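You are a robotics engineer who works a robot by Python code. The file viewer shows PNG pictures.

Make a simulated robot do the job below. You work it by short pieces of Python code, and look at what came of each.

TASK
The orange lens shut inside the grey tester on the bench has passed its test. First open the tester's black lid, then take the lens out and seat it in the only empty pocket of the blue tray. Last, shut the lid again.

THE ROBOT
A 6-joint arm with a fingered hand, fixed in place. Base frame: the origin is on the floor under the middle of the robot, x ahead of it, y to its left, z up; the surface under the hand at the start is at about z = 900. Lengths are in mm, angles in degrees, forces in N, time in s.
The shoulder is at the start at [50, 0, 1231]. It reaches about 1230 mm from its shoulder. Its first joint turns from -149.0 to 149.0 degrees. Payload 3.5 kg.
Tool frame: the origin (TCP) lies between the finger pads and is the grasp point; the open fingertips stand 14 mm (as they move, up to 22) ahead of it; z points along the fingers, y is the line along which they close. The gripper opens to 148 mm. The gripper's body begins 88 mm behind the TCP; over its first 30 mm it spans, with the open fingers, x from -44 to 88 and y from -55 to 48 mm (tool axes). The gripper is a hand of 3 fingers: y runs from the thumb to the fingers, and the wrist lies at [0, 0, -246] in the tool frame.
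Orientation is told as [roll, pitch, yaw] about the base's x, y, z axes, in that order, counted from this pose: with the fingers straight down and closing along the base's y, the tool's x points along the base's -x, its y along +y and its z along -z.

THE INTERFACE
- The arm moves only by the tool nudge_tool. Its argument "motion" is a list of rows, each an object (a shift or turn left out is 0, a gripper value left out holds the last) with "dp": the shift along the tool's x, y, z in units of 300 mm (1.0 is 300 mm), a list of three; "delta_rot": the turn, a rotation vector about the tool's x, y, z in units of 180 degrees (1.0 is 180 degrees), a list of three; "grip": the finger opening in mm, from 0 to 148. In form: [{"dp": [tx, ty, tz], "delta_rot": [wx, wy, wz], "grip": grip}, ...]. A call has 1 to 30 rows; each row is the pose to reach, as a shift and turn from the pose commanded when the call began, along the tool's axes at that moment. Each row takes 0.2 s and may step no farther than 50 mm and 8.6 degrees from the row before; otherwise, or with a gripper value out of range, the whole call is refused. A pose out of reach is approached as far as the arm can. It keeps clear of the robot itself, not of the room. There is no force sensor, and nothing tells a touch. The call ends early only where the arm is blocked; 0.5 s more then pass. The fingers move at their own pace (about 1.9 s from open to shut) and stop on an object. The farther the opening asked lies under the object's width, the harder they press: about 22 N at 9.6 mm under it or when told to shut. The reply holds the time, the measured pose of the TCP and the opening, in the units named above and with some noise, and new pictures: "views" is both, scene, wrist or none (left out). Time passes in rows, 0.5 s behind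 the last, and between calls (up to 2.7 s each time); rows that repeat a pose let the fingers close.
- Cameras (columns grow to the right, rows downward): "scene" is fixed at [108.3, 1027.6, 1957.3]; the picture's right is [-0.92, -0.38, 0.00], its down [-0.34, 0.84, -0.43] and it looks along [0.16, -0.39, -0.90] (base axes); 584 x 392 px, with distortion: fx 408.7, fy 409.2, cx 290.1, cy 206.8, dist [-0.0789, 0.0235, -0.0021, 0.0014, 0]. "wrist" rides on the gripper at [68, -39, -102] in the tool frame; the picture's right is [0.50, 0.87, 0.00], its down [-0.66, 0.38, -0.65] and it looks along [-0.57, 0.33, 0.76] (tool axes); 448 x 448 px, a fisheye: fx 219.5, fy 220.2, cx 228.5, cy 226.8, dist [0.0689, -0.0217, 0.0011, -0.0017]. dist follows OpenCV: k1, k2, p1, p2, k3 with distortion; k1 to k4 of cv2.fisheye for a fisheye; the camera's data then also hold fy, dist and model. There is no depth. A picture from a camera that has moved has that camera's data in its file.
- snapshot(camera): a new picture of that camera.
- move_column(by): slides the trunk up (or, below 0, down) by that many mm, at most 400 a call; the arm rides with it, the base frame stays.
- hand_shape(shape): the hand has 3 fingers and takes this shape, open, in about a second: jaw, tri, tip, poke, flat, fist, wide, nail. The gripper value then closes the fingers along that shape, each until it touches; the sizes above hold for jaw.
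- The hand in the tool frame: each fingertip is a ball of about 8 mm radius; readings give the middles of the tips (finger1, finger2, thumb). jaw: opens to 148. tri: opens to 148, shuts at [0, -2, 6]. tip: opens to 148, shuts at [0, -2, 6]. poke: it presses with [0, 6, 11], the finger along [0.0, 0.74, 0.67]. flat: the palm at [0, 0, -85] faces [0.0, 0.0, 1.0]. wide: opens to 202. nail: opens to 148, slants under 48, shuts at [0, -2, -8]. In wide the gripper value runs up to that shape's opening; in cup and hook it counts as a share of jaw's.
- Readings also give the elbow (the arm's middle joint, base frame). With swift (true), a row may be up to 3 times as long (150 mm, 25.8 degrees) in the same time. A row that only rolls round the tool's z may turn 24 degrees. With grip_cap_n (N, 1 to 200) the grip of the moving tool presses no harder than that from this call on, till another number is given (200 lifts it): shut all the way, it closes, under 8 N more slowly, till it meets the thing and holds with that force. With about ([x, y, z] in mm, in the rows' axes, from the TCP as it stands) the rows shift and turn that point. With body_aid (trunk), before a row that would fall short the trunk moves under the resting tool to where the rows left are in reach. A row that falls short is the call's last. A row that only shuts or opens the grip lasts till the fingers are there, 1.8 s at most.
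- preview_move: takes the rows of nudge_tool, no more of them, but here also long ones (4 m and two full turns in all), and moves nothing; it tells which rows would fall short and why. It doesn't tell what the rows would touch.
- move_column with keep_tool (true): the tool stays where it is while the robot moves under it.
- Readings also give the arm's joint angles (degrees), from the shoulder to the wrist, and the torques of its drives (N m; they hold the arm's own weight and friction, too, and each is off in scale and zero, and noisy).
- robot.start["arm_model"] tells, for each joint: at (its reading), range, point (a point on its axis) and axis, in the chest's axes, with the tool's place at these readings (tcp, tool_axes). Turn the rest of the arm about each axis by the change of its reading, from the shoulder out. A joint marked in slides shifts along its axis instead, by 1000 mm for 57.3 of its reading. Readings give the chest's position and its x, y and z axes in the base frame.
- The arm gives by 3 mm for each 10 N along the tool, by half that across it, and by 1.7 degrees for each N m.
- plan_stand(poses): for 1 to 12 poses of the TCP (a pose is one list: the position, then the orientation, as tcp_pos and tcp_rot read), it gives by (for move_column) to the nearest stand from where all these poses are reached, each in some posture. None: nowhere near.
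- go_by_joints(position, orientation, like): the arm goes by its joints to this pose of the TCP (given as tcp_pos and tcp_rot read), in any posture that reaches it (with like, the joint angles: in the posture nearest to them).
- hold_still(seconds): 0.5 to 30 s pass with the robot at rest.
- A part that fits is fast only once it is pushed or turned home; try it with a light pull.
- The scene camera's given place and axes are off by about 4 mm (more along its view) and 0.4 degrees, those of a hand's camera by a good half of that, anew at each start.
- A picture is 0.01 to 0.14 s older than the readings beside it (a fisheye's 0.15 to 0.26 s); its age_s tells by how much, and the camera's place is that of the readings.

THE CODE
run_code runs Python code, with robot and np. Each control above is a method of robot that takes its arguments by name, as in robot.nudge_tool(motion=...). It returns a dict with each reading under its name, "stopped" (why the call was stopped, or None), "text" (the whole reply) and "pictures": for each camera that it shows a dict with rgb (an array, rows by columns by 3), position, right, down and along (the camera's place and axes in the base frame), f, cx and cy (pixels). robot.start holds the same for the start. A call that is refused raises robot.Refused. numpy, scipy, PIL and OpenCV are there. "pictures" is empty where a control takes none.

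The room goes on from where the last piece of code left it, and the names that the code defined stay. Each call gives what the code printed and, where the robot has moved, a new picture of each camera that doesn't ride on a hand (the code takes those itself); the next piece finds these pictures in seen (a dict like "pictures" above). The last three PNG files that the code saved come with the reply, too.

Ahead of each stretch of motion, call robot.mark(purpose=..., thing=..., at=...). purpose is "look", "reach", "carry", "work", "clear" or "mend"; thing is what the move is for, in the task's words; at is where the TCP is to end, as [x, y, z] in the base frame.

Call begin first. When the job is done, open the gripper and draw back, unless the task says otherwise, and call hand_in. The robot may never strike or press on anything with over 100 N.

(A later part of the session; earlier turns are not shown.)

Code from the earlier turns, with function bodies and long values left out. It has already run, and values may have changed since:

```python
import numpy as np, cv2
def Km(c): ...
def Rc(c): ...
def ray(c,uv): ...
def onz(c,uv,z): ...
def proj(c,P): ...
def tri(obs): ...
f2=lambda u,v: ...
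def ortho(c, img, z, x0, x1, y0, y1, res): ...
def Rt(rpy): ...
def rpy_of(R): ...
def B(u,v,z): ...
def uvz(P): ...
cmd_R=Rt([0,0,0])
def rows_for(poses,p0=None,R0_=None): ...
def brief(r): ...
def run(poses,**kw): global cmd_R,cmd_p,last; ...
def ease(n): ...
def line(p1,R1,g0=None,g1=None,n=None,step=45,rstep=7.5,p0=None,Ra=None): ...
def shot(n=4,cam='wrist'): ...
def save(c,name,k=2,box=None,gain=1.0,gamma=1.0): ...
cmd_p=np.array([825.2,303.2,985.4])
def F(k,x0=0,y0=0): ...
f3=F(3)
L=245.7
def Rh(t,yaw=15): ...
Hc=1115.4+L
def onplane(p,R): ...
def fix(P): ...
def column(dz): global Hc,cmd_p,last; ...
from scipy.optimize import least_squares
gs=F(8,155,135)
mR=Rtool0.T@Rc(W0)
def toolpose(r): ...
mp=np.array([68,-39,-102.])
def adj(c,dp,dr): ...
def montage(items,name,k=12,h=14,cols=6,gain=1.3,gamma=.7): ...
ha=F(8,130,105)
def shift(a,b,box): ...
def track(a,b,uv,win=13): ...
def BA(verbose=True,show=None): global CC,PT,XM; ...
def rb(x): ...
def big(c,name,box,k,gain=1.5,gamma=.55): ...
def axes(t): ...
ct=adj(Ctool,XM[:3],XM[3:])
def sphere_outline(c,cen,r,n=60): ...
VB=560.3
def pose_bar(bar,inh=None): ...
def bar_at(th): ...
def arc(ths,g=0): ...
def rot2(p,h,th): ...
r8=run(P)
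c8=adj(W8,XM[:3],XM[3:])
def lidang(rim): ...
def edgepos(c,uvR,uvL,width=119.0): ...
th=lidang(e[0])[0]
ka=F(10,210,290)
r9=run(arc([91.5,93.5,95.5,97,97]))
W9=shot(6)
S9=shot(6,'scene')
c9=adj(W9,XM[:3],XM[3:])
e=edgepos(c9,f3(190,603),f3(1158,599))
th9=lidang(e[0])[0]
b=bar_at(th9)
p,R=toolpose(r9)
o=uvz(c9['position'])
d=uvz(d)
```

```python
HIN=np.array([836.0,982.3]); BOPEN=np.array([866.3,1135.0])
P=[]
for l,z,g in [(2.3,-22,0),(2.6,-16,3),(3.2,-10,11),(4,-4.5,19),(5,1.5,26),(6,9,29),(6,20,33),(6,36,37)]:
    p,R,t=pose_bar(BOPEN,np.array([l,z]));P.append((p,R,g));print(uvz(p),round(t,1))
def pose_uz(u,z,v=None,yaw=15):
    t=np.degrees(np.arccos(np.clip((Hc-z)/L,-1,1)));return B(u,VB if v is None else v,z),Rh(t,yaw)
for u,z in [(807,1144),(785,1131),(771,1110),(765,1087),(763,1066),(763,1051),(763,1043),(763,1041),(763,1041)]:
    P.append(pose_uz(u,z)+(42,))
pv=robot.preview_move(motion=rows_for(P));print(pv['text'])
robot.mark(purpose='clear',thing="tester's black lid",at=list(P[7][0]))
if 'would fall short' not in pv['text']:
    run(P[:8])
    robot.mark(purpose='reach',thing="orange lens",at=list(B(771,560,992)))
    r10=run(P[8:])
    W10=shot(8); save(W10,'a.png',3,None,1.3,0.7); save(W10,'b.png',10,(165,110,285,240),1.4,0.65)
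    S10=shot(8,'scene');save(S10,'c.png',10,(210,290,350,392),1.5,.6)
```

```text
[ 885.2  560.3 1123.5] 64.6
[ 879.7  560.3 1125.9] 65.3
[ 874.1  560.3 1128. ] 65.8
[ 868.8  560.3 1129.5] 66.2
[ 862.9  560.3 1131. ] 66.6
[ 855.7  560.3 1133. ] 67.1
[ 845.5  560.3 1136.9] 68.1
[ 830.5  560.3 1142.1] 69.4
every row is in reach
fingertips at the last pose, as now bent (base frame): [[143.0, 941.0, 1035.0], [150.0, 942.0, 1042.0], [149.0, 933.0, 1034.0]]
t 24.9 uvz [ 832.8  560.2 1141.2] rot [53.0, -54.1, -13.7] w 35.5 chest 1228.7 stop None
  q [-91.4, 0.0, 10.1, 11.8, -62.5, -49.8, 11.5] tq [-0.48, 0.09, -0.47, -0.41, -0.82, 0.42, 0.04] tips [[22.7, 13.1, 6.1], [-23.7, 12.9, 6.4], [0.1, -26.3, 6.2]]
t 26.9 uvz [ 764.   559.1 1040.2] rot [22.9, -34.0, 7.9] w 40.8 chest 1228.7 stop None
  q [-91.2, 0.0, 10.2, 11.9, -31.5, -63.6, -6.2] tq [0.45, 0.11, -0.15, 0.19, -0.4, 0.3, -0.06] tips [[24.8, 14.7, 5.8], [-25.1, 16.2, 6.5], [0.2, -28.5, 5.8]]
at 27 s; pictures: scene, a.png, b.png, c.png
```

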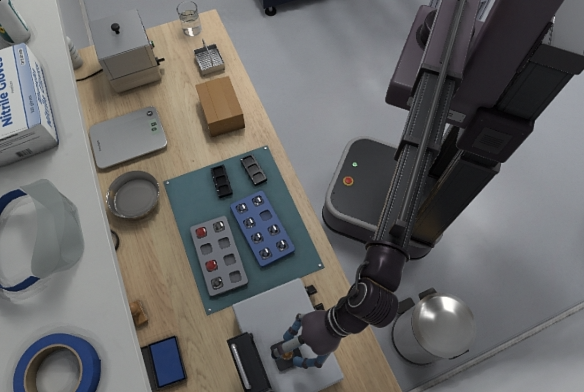

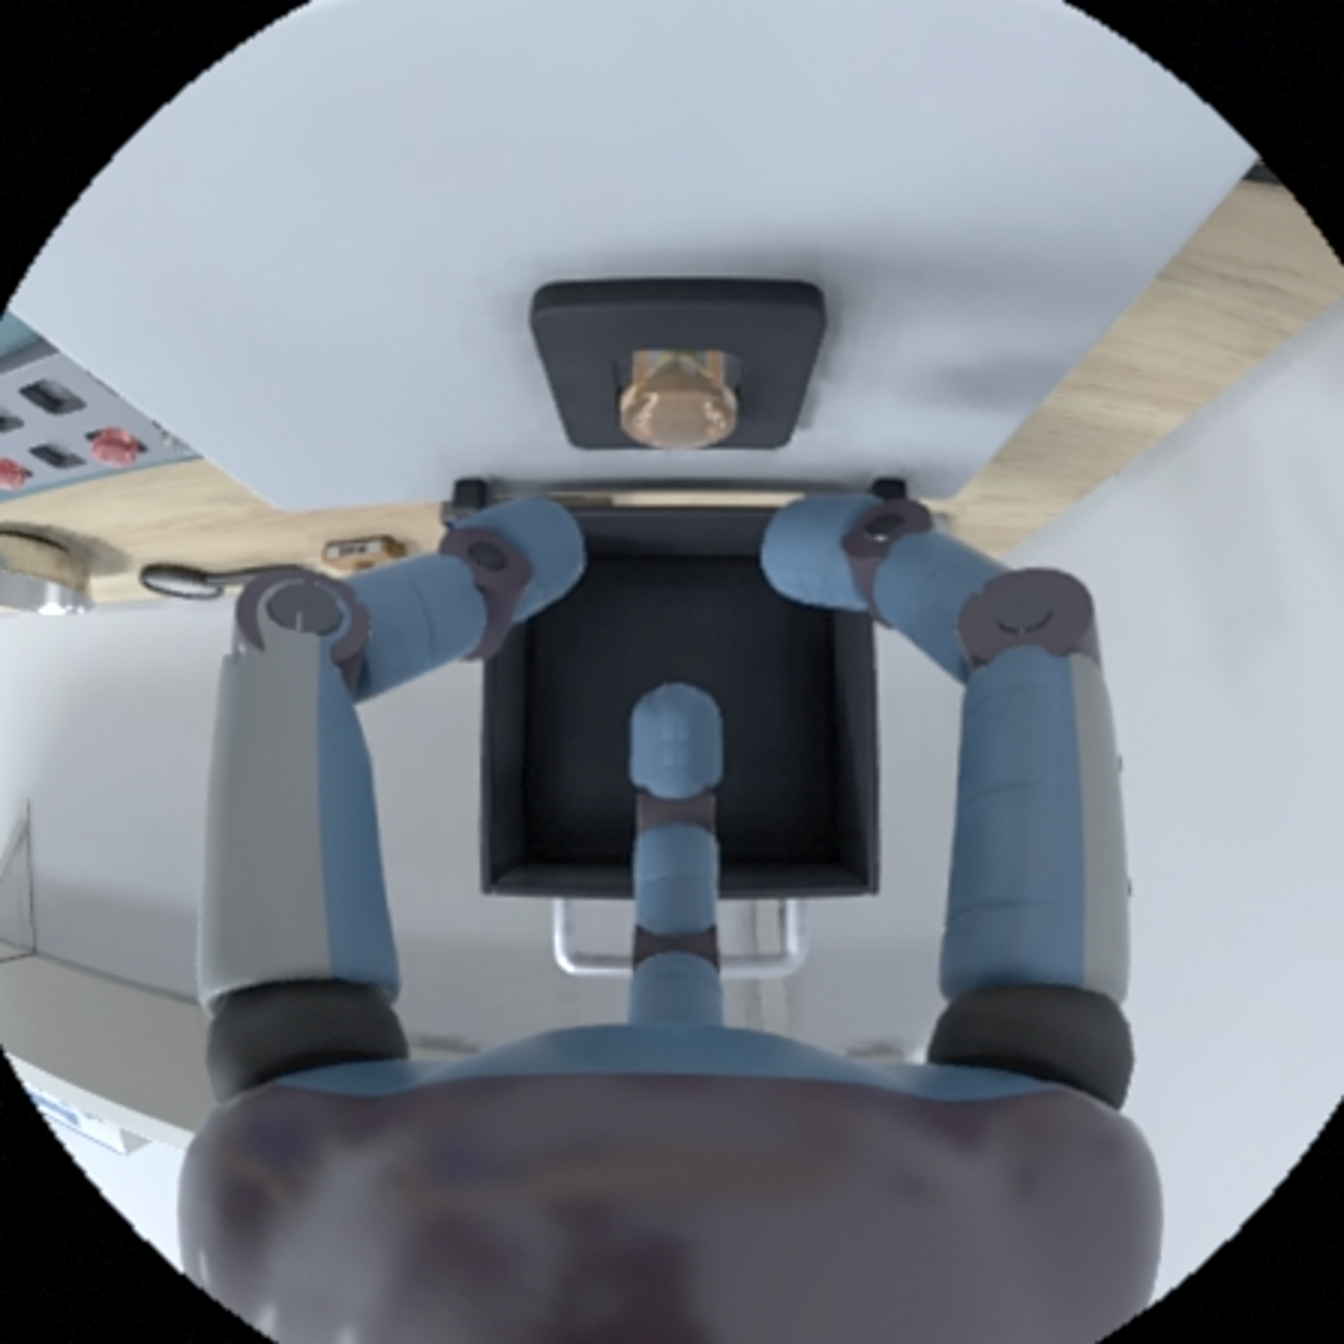

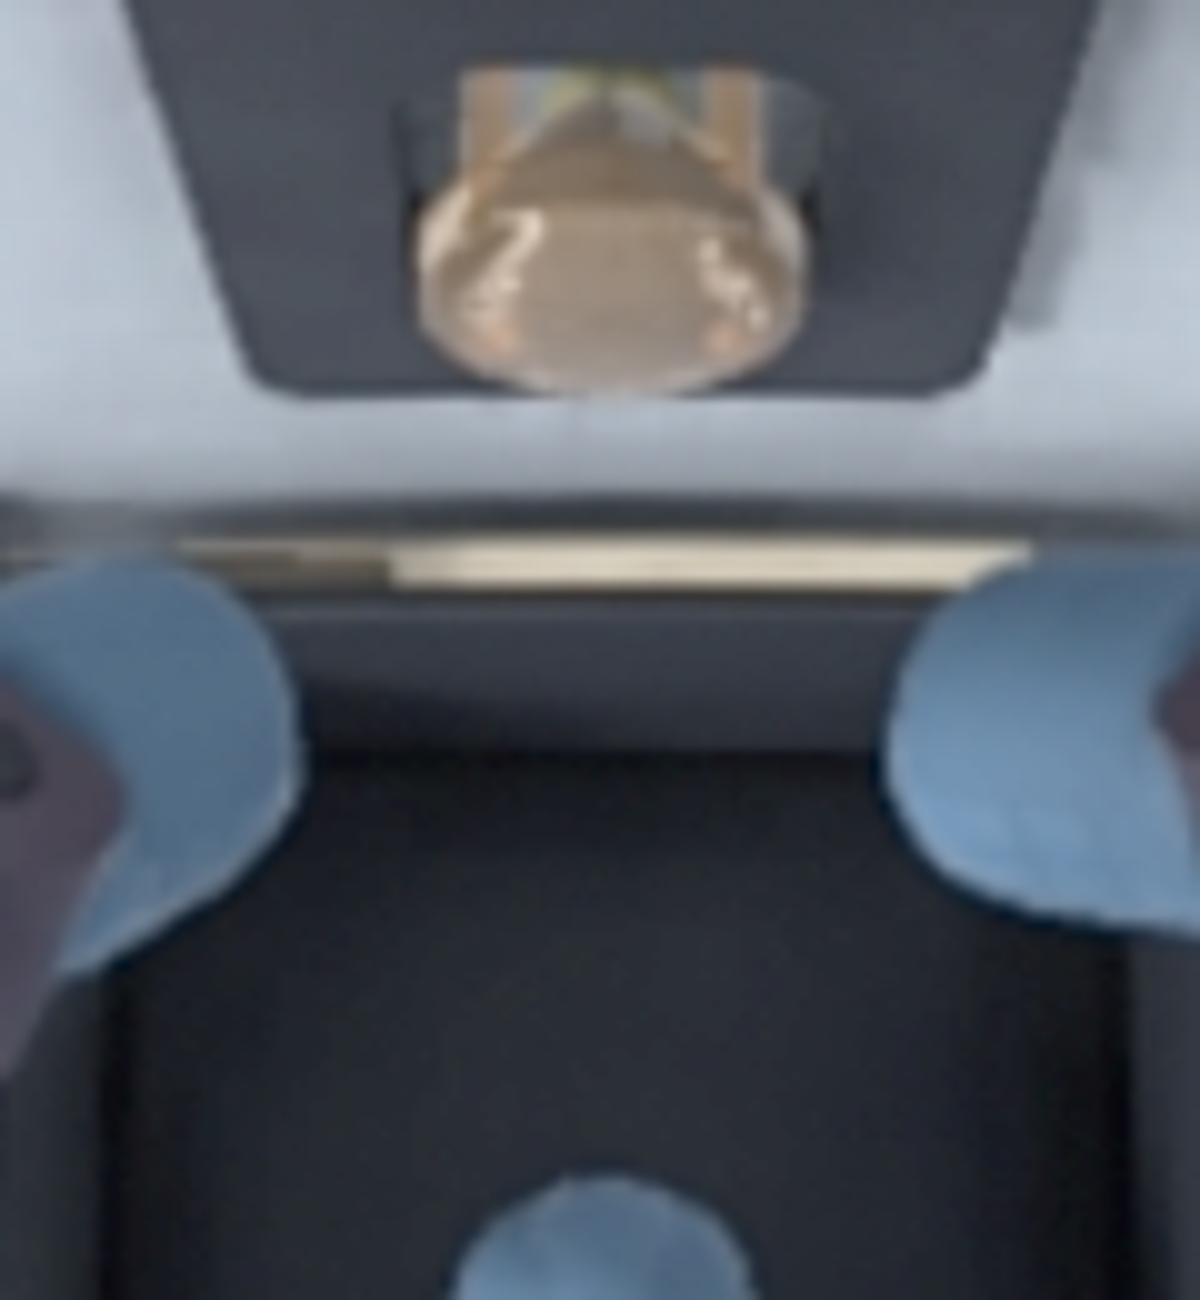

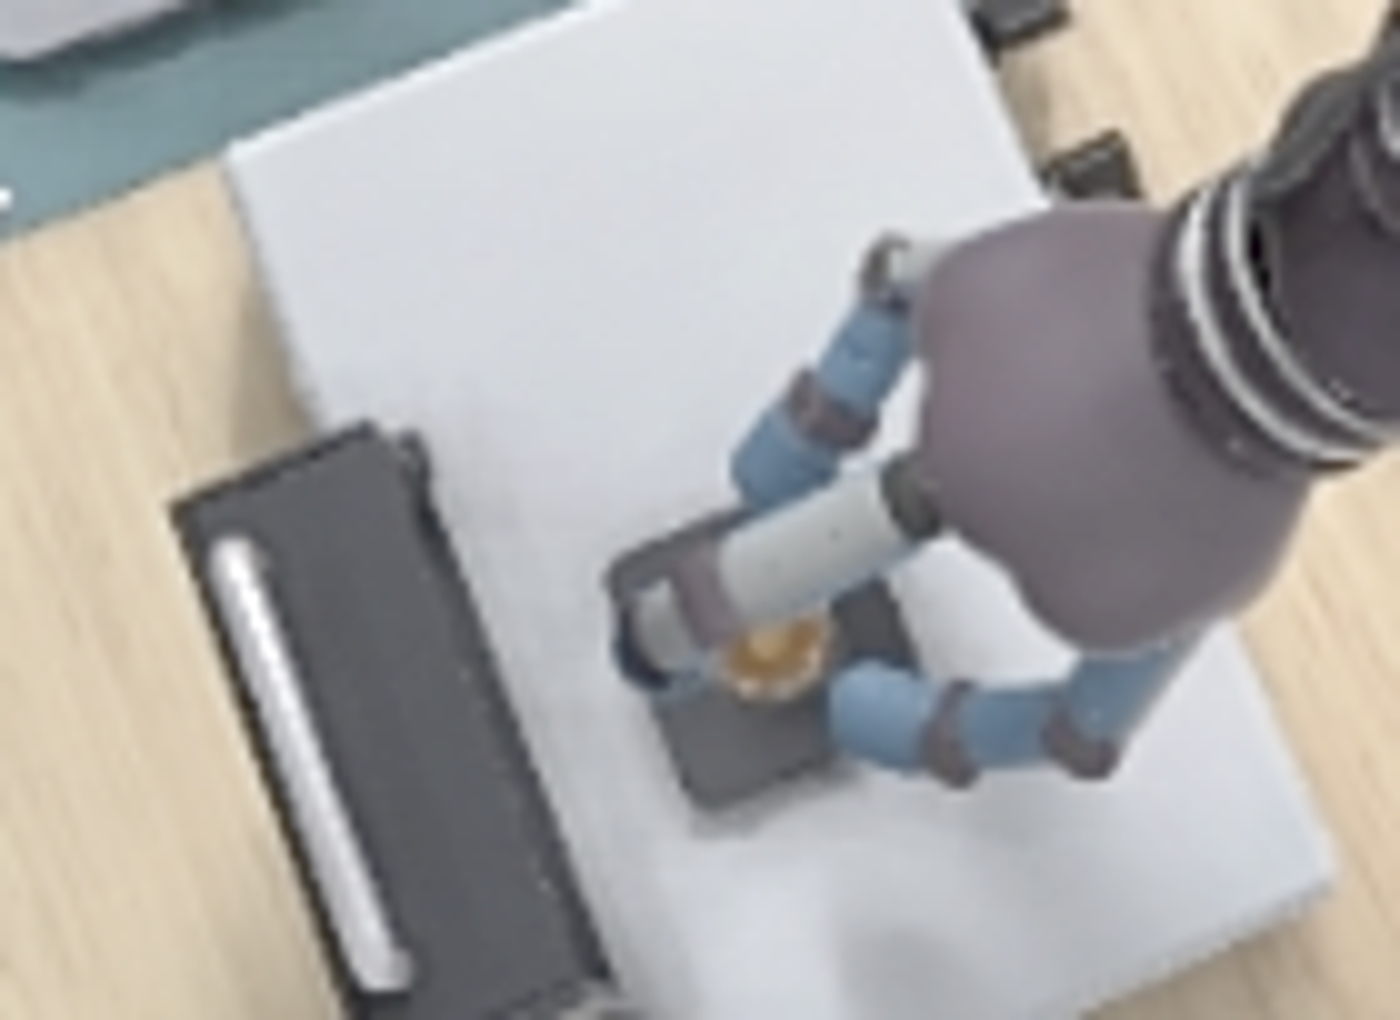

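```python
c10=adj(W10,XM[:3],XM[3:]); la=F(10,165,110)
print('cam',uvz(c10['position']))
save(W10,'a.png',14,(170,85,282,160),1.5,0.6)
na=F(14,170,85)
for z in (974,980,982,984,986): print(z,uvz(onz(c10,np.array([f3(680,278),f3(680,303),la(610,397),la(610,66),la(160,120),la(1060,120),la(392,115),la(825,115)]),z))[:,:2].ravel())
for z in (988,990,992,994): print(z,uvz(onz(c10,np.array([la(610,398),la(418,275),la(806,275),la(610,200)]),z))[:,:2].ravel())
print(uvz(onz(CC['S'],np.array([ka(772,648),ka(720,665),ka(832,625),ka(790,700)]),991)))
print(uvz(onz(CC['S'],np.array([ka(600,570),ka(700,815),ka(900,620),ka(680,530),ka(650,705),ka(770,785)]),984)))
```

```text
cam [ 639.8  562.5 1069.4]
974 [741.3 561.4 748.8 561.3 811.8 560.3 764.8 560.7 769.7 528.9 769.7 592.3 770.2 545.4 770.2 575.7]
980 [734.9 561.5 742.  561.4 801.  560.4 757.  560.8 761.5 531.  761.6 590.5 762.  546.5 762.  574.9]
982 [732.7 561.5 739.7 561.4 797.4 560.5 754.3 560.9 758.8 531.8 758.8 589.8 759.2 546.8 759.3 574.6]
984 [730.6 561.5 737.4 561.5 793.8 560.5 751.7 560.9 756.1 532.5 756.1 589.2 756.5 547.2 756.5 574.3]
986 [728.5 561.5 735.1 561.5 790.2 560.6 749.1 561.  753.4 533.2 753.4 588.6 753.8 547.6 753.8 574.1]
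988 [786.7 560.6 769.3 547.9 769.3 574.  760.5 560.9]
990 [783.1 560.7 766.1 548.2 766.1 573.7 757.5 560.9]
992 [779.5 560.7 762.9 548.6 762.9 573.4 754.6 560.9]
994 [775.9 560.8 759.8 548.9 759.7 573.1 751.6 561. ]
[[772.6 562.9 991. ]
 [784.7 561.8 991. ]
 [758.3 563.5 991. ]
 [773.2 574.7 991. ]]
[[801.7 531.6 984. ]
 [800.9 589.  984. ]
 [743.5 567.8 984. ]
 [781.7 530.4 984. ]
 [802.3 563.1 984. ]
 [784.1 589.1 984. ]]
at 27 s; pictures: a.png
```

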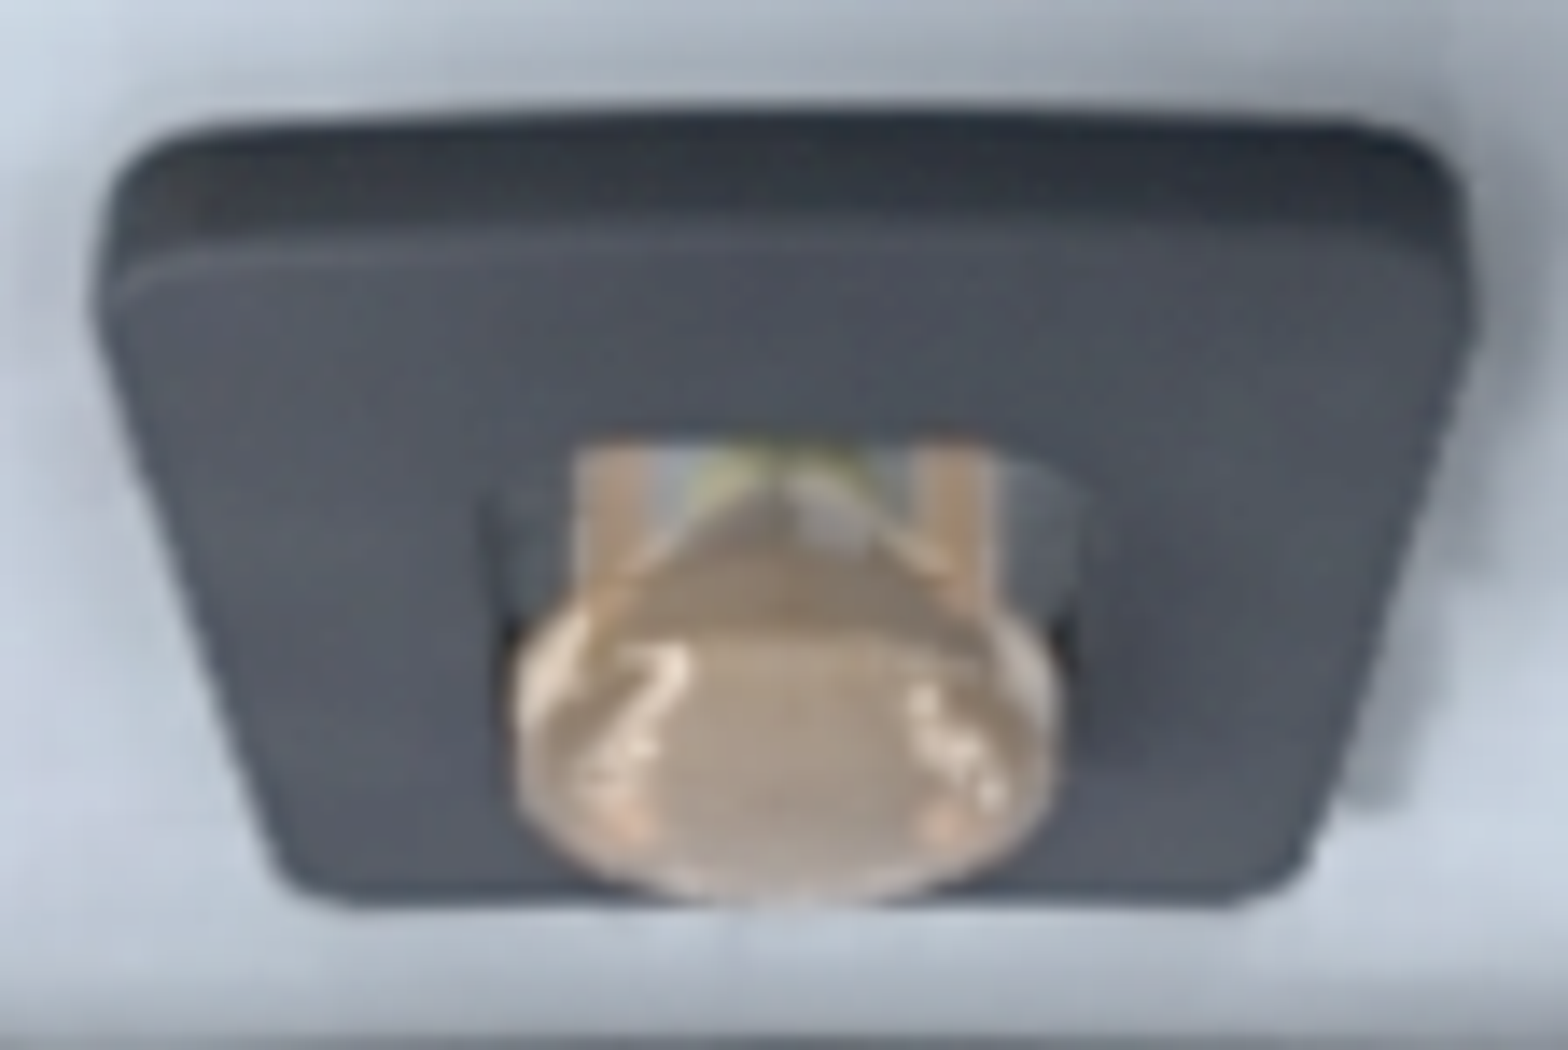

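```python
LENS=np.array([771.5,560.7])
robot.mark(purpose='reach',thing="orange lens",at=list(B(771.5,560.7,994.5)))
column(26)
P=fix(line(B(LENS[0]-0.7,LENS[1]+0.5,1009),Rt([0,0,-45]),42,42))
P+=[P[-1]]*2
pv=robot.preview_move(motion=rows_for(P));print(len(P),pv['text'])
if 'would fall short' not in pv['text']:
    r11=run(P)
    W11=shot(8); save(W11,'a.png',3,None,1.3,0.7); save(W11,'b.png',10,(160,130,300,270),1.4,0.65)
    print(uvz(cmd_p),uvz(W11['position']))
```

```text
t 27.7 uvz [ 764.7  560.  1064.9] rot [22.7, -34.0, 7.9] w 40.8 chest 1253.6 stop None
  q [-91.2, 0.0, 10.2, 11.9, -31.4, -63.7, -6.2] tq [0.16, 0.12, 0.24, 0.26, -0.46, 0.36, -0.02] tips [[24.8, 14.7, 5.8], [-25.1, 16.2, 6.5], [0.2, -28.5, 5.8]]
14 every row is in reach
fingertips at the last pose, as now bent (base frame): [[143.0, 971.0, 1003.0], [178.0, 935.0, 1003.0], [129.0, 922.0, 1003.0]]
t 30.6 uvz [ 771.2  560.  1008.1] rot [-0.1, -0.3, -44.9] w 40.8 chest 1254.6 stop None
  q [-84.0, 0.0, 13.7, 15.4, -0.1, -90.2, 38.9] tq [0.32, 0.1, 0.13, 0.22, 0.09, -0.08, 0.06] tips [[24.8, 14.7, 5.8], [-25.1, 16.2, 6.5], [0.2, -28.5, 5.8]]
[ 770.8  561.2 1009. ] [ 733.1  628.4 1110.1]
at 31 s; pictures: scene, a.png, b.png
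```

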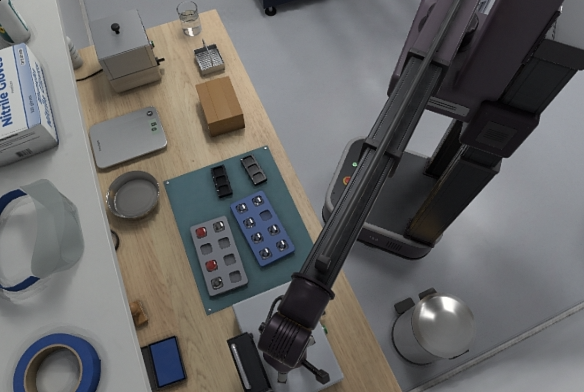

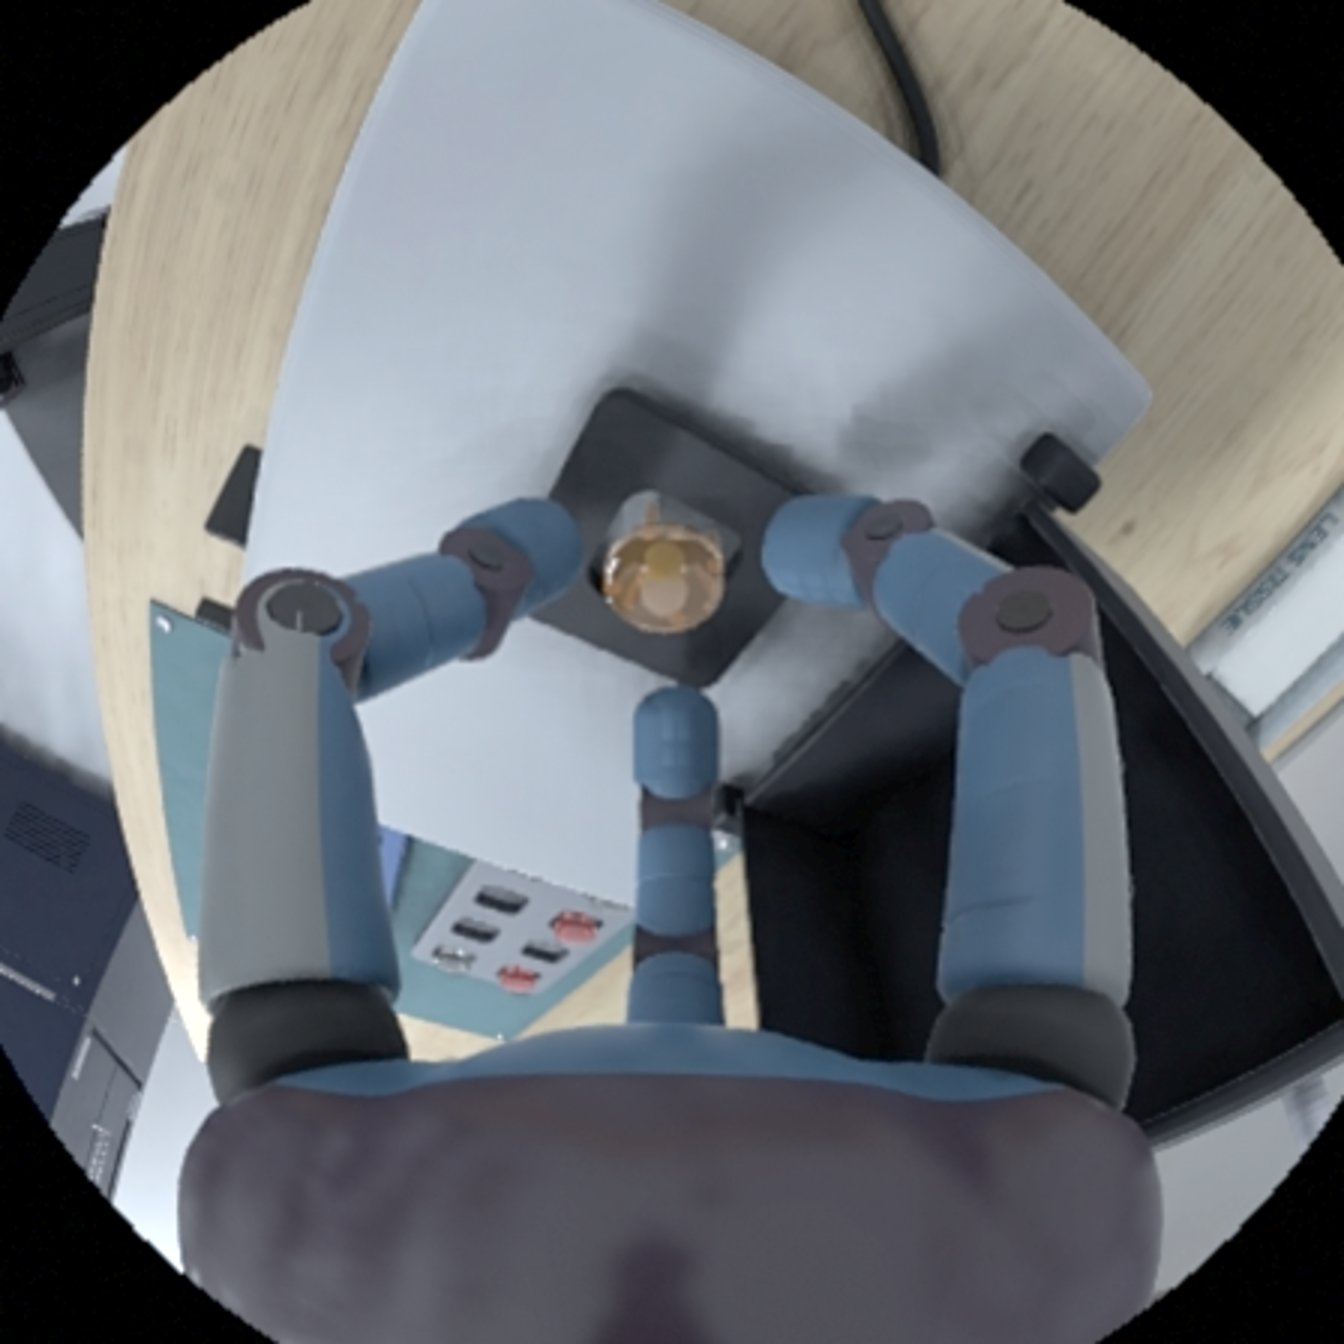

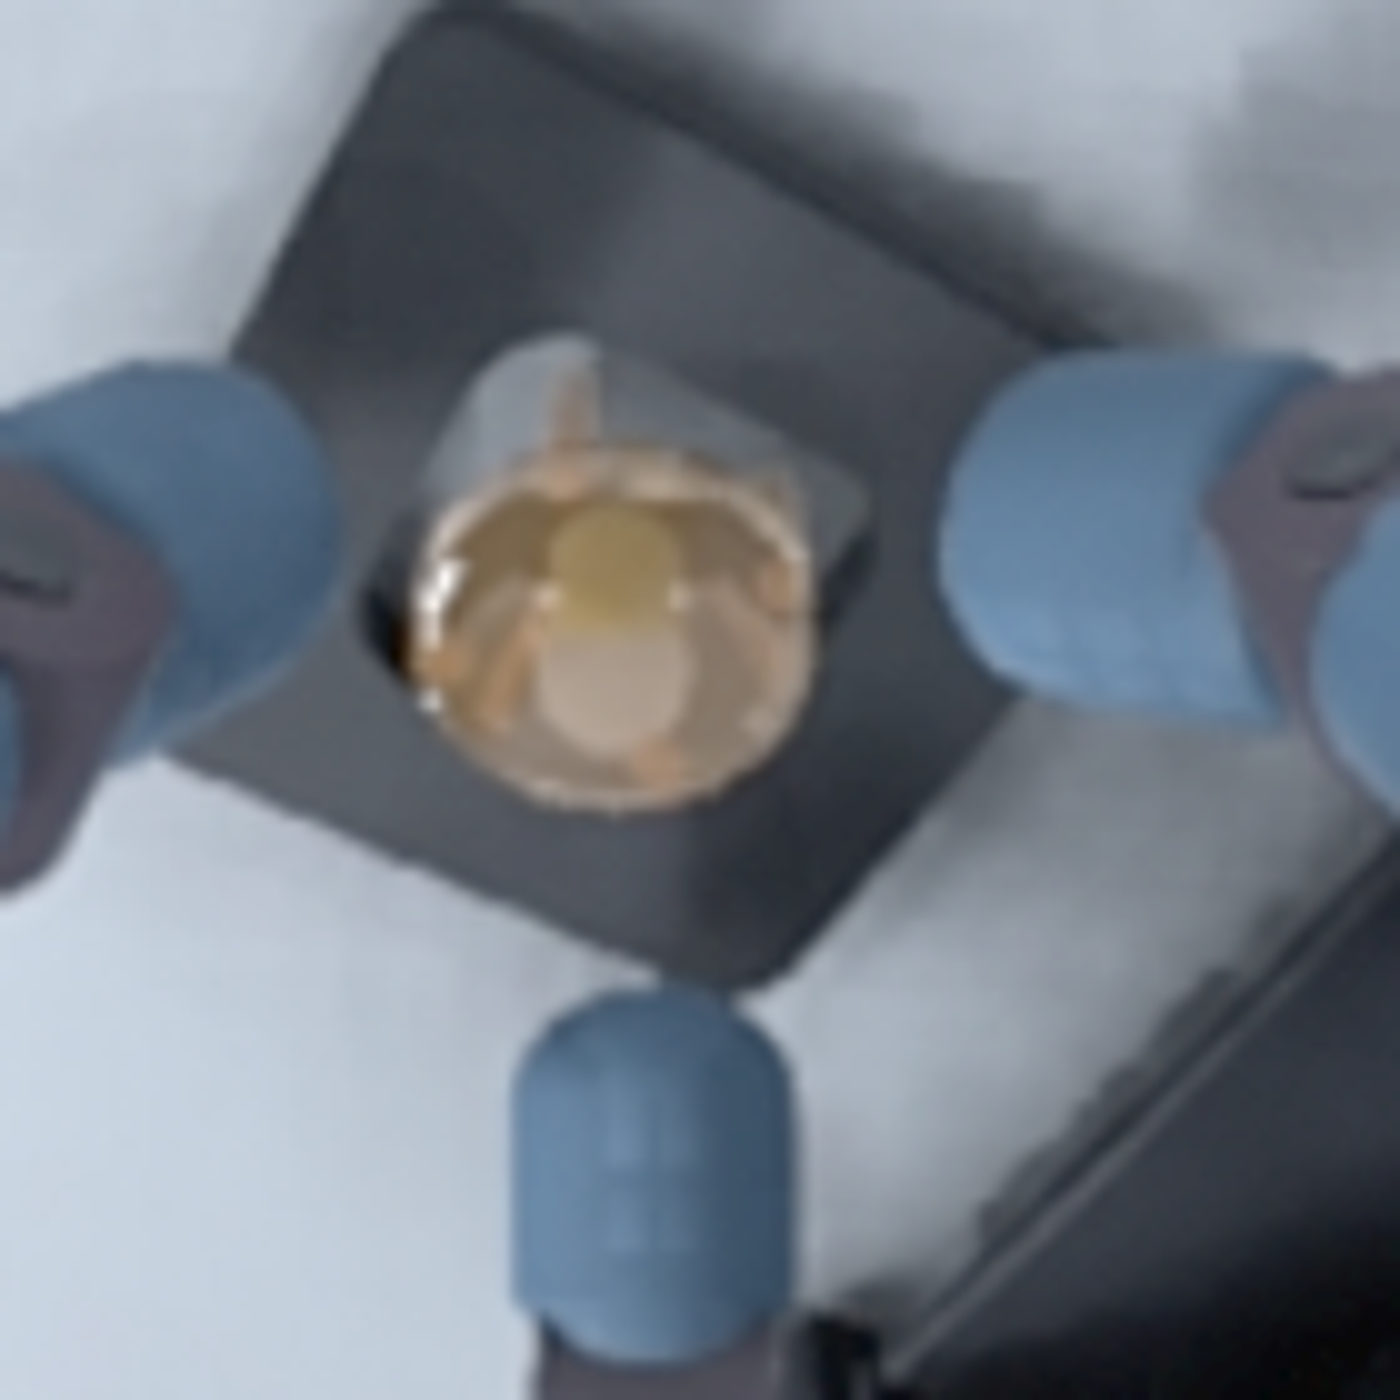

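```python
c11=adj(W11,XM[:3],XM[3:]); oa=F(10,160,130)
nest=[(c11,oa(390,50),0,-1),(c11,oa(240,335),0,-1),(c11,oa(180,762),1,-1),(c11,oa(400,857),1,-1),(c11,oa(640,968),1,-1),(c11,oa(800,965),0,1),(c11,oa(1010,708),0,1),(c11,oa(700,138),1,1),(c11,oa(1000,335),1,1),
 (c10,na(785,222),0,-1),(c10,na(420,905),0,1),(c10,na(1150,905),0,1),(c10,na(130,420),1,-1),(c10,na(255,820),1,-1),(c10,na(1447,420),1,1),(c10,na(1322,820),1,1)]
def fn(x): return [uvz(onz(c,uv,x[2]))[a]-(x[a]+s*x[3]) for c,uv,a,s in nest]
s=least_squares(fn,[771,560,980,29]);print('nest',s.x,s.fun)
for z in (978,980,982): print(z,[round(uvz(onz(c,uv,z))[a],1) for c,uv,a,s_ in nest])
top=[(c11,oa(*p)) for p in [(615,812),(520,788),(450,735),(710,792),(780,735),(812,660),(412,640)]]+[(c10,na(*p)) for p in [(785,908),(640,885),(930,885),(530,805),(1045,805),(1058,760),(515,760)]]
def fl(x): return [np.linalg.norm(uvz(onz(c,uv,x[2]))[:2]-x[:2])-x[3] for c,uv in top]
s=least_squares(fl,[771,560,989,13]);print('lens',s.x,s.fun)
for z in (987,989,991):
    for sub in (top[:7],top[7:]):
        s=least_squares(lambda x:[np.linalg.norm(uvz(onz(c,uv,z))[:2]-x[:2])-x[2] for c,uv in sub],[771,560,13]);print(z,s.x)
print('tcp from cam',uvz(W11['position']-Rc(W11)@mR.T@mp),'axis',uvz(Rc(W11)@mR.T@[0,0,1])*100)
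```

```text
nest [769.4 559.5 981.6  29.2] [ 0.3  0.2 -1.  -0.9 -1.4  0.8  1.  -0.5 -2.  -0.3 -1.  -1.   1.7  1.4  1.5  1.2]
978 [np.float64(740.7), np.float64(740.5), np.float64(526.5), np.float64(526.6), np.float64(526.1), np.float64(801.2), np.float64(801.3), np.float64(587.1), np.float64(585.5), np.float64(744.0), np.float64(804.0), np.float64(804.0), np.float64(530.7), np.float64(530.4), np.float64(591.3), np.float64(591.0)]
980 [np.float64(740.6), np.float64(740.4), np.float64(528.0), np.float64(528.2), np.float64(527.7), np.float64(800.2), np.float64(800.3), np.float64(587.7), np.float64(586.2), np.float64(741.7), np.float64(800.4), np.float64(800.4), np.float64(531.4), np.float64(531.1), np.float64(590.6), np.float64(590.3)]
982 [np.float64(740.5), np.float64(740.4), np.float64(529.5), np.float64(529.7), np.float64(529.2), np.float64(799.2), np.float64(799.4), np.float64(588.3), np.float64(586.8), np.float64(739.4), np.float64(796.8), np.float64(796.8), np.float64(532.1), np.float64(531.8), np.float64(590.0), np.float64(589.7)]
lens [769.6 560.  990.2  13.5] [ 1.5  1.1  0.7  1.2  0.3 -0.5 -0.2 -0.3 -0.9 -0.1 -1.6  0.1  0.3 -1.4]
987 [771.3 556.4  13.3]
987 [775.1 560.8  13.4]
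989 [770.7 557.5  13.1]
989 [771.8 560.9  13.1]
991 [770.2 558.7  12.9]
991 [768.5 560.9  12.8]
tcp from cam [ 772.   560.  1008.4] axis [  -0.2   -0.5 -100. ]
at 31 s; pictures: none, as the robot has not moved
```

```python
robot.mark(purpose='reach',thing="orange lens",at=list(B(770.3,558.5,995)))
r12=column(-13.5)
p1=cmd_p+B(-1.5,-1.8,0)
P=[(cmd_p+(p1-cmd_p)*s,cmd_R,g) for s,g in ((.6,36),(1,32),(1,0),(1,0))]
r13=run(P,grip_cap_n=6)
W13=shot(8); save(W13,'b.png',10,(160,140,300,280),1.4,0.65)
```

```text
t 31.4 uvz [771.7 560.3 997.6] rot [0.2, -0.2, -45.1] w 42.3 chest 1241.5 stop None
  q [-84.0, 0.0, 13.8, 15.4, -0.1, -90.1, 38.9] tq [0.06, 0.05, -1.49, -1.59, -0.04, -0.47, 0.01] tips [[24.8, 14.7, 5.8], [-23.3, 14.5, 5.9], [-0.1, -27.6, 5.7]]
t 32.7 uvz [765.2 558.3 997.7] rot [-0.7, 0.1, -44.9] w 23.4 chest 1240.8 stop None
  q [-83.9, 0.0, 13.7, 15.3, 0.6, -90.6, 38.9] tq [3.39, 0.11, 2.07, 2.14, -1.2, 0.84, -0.05] tips [[16.8, 10.8, 6.0], [-16.2, 10.3, 5.8], [0.2, -19.8, 6.0]]
at 33 s; pictures: scene, b.png
```

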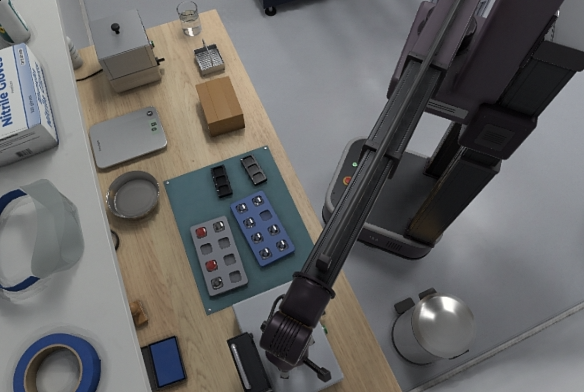

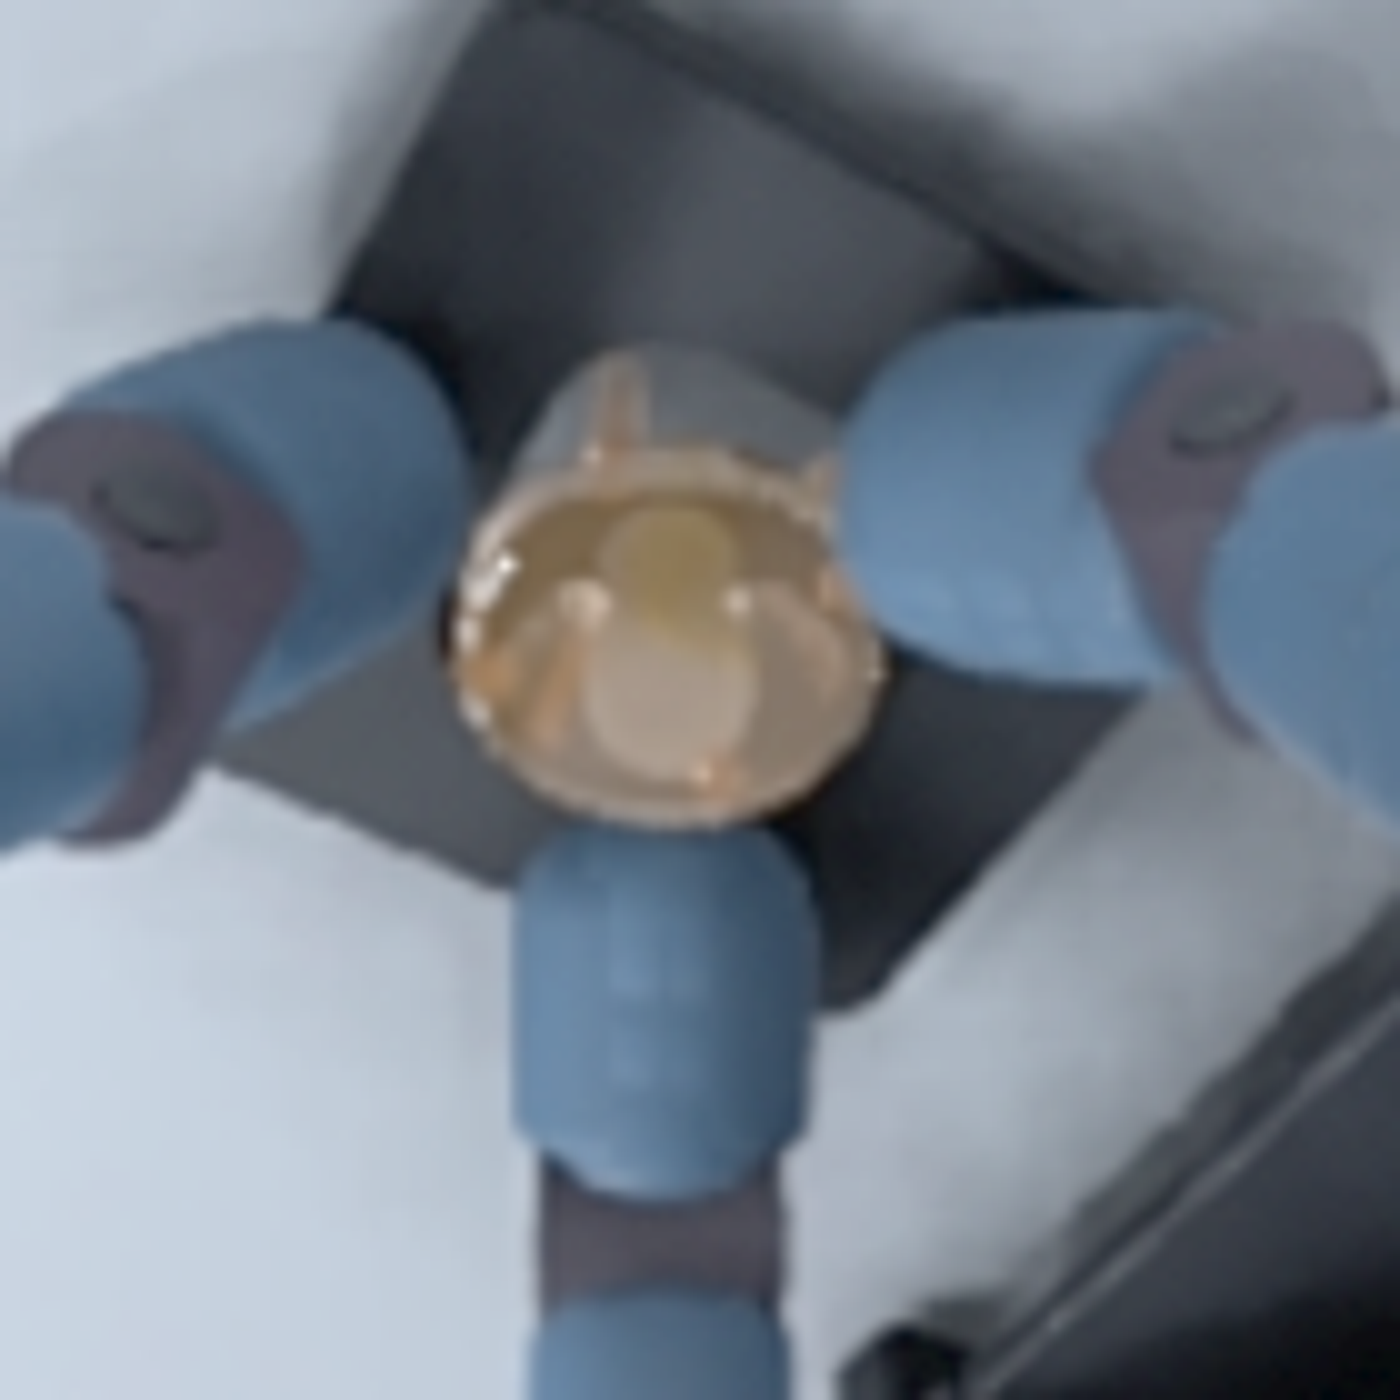

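```python
pa=F(10,160,140)
def lens_in_hand(pts,rl=13.15):
    d=ray(ct,np.array(pts));o=ct['position']
    out=[]
    for z in (2,4,6,8,10):
        Q=o+d*((z-o[2])/d[:,2:3])
        s=least_squares(lambda x:np.linalg.norm(Q[:,:2]-x[:2],axis=1)-x[2],[0,0,13]);print(z,s.x.round(2).tolist(),np.abs(s.fun).max().round(2))
lens_in_hand([pa(*p) for p in [(452,660),(480,742),(560,808),(680,828),(780,805),(850,745),(888,665),(675,490)]])
d=ray(ct,oa(613,645));print('before',ct['position']+d*((19-ct['position'][2])/d[2]))
lens_in_hand([pa(*p) for p in [(585,695),(670,782),(758,695),(672,618)]])
c13=adj(W13,XM[:3],XM[3:]);print(uvz(W13['position']-Rc(W13)@mR.T@mp))
for z in (980,982,984): print(z,uvz(onz(c13,np.array([pa(470,30),pa(345,290),pa(230,772),pa(500,888),pa(890,995),pa(1130,712)]),z))[:,:2].ravel())
```

```text
2 [2.0, 0.51, 12.41] 0.47
4 [0.76, 1.21, 12.64] 0.48
6 [-0.48, 1.92, 12.88] 0.49
8 [-1.72, 2.62, 13.12] 0.5
10 [-2.96, 3.32, 13.35] 0.51
before [-1.8 -1.5 19. ]
2 [-0.08, 1.95, 5.57] 0.48
4 [-1.36, 2.68, 5.67] 0.49
6 [-2.64, 3.41, 5.78] 0.5
8 [-3.92, 4.14, 5.89] 0.51
10 [-5.2, 4.87, 5.99] 0.52
[764.4 558.7 996.9]
980 [738.5 583.9 739.3 565.8 747.7 528.5 769.  528.7 799.2 534.1 798.8 564.5]
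982 [738.3 584.6 739.2 566.8 747.4 530.1 768.3 530.3 798.  535.6 797.6 565.5]
984 [738.2 585.3 739.  567.8 747.1 531.7 767.7 531.9 796.8 537.1 796.4 566.5]
at 33 s; pictures: none, as the robot has not moved
```

```python
robot.mark(purpose='carry',thing="orange lens",at=list(B(683,192,928)))
r14=column(32)
W14=shot(8); save(W14,'b.png',10,(160,140,300,280),1.4,0.65)
Q=uvz(onz(CC['S'],np.array([gs(822,524),gs(885,641),gs(951,760),gs(1018,880),gs(694,585),gs(755,703),gs(818,822),gs(884,945)]),912));print(Q)
e=uvz(onz(CC['S'],np.array([gs(880,475),gs(1110,890),gs(612,600),gs(830,1025)]),912));print(e)
for a,b in ((Q[0],Q[3]),(Q[4],Q[7]),(e[0],e[1]),(e[2],e[3])): print(np.degrees(np.arctan2(-(b-a)[0],(b-a)[1])))
```

```text
t 33.8 uvz [ 771.3  558.6 1026.5] rot [0.0, -0.1, -44.9] w 22.9 chest 1272.5 stop None
  q [-83.9, 0.0, 13.7, 15.3, -0.1, -90.0, 38.8] tq [0.05, 0.12, 0.04, 0.11, 0.01, 0.04, -0.01] tips [[16.1, 10.0, 5.1], [-15.3, 8.3, 4.8], [0.7, -19.0, 5.5]]
[[686.9 141.6 912. ]
 [682.9 192.2 912. ]
 [678.4 242.3 912. ]
 [673.8 291.2 912. ]
 [736.7 146.4 912. ]
 [732.6 196.6 912. ]
 [728.3 245.8 912. ]
 [723.6 295.1 912. ]]
[[661.1 131.5 912. ]
 [646.8 306.4 912. ]
 [765.2 140.7 912. ]
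 [750.2 314.  912. ]]
5.019439411133776
5.031632066740808
4.669164604402776
4.944288384526099
at 34 s; pictures: scene, b.png
```

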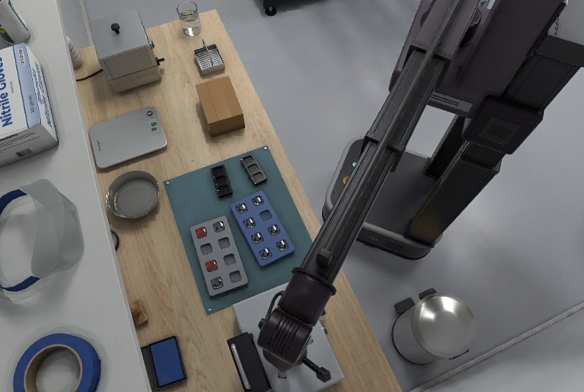

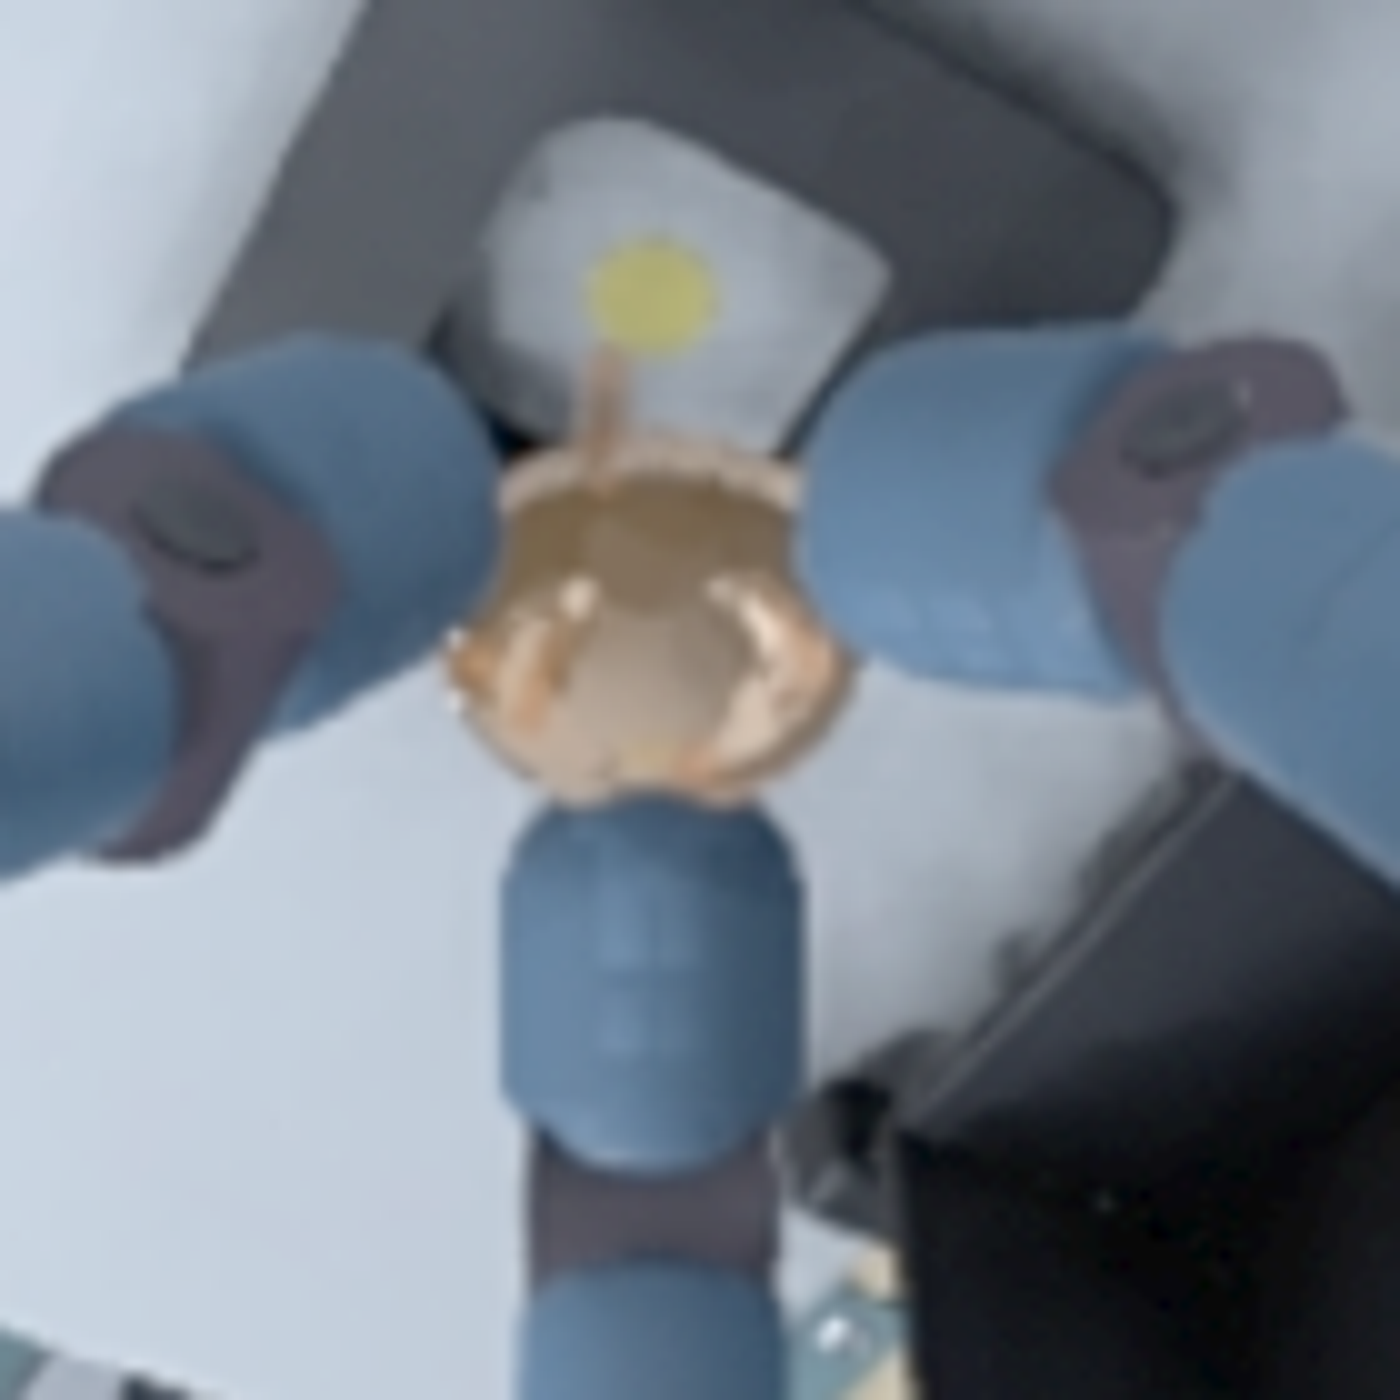

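```python
P=fix(line(B(682.4,192.6,cmd_p[2]),Rt([0,0,-40]),0,0,step=36))
P+=[P[-1]]
pv=robot.preview_move(motion=rows_for(P));print(len(P),pv['text'])
if 'would fall short' not in pv['text']:
    r15=run(P)
    W15=shot(8); save(W15,'a.png',3,None,1.3,0.75); save(W15,'b.png',8,(130,90,320,280),1.4,0.7)
    print(uvz(cmd_p),uvz(W15['position']-Rc(W15)@mR.T@mp))
```

```text
14 every row is in reach
fingertips at the last pose, as now bent (base frame): [[342.0, 637.0, 1023.0], [365.0, 616.0, 1023.0], [336.0, 604.0, 1022.0]]
t 36.8 uvz [ 684.3  192.7 1028.4] rot [-0.1, 0.0, -40.2] w 22.9 chest 1273.2 stop None
  q [-64.3, 0.0, 6.4, 7.8, 0.1, -90.0, 14.5] tq [0.42, 0.1, -0.35, -0.23, -0.06, -0.1, -0.04] tips [[15.8, 9.3, 5.1], [-15.3, 8.3, 4.8], [0.7, -19.0, 5.5]]
[ 682.4  192.6 1027.5] [ 683.8  192.1 1026.7]
at 37 s; pictures: scene, a.png, b.png
```

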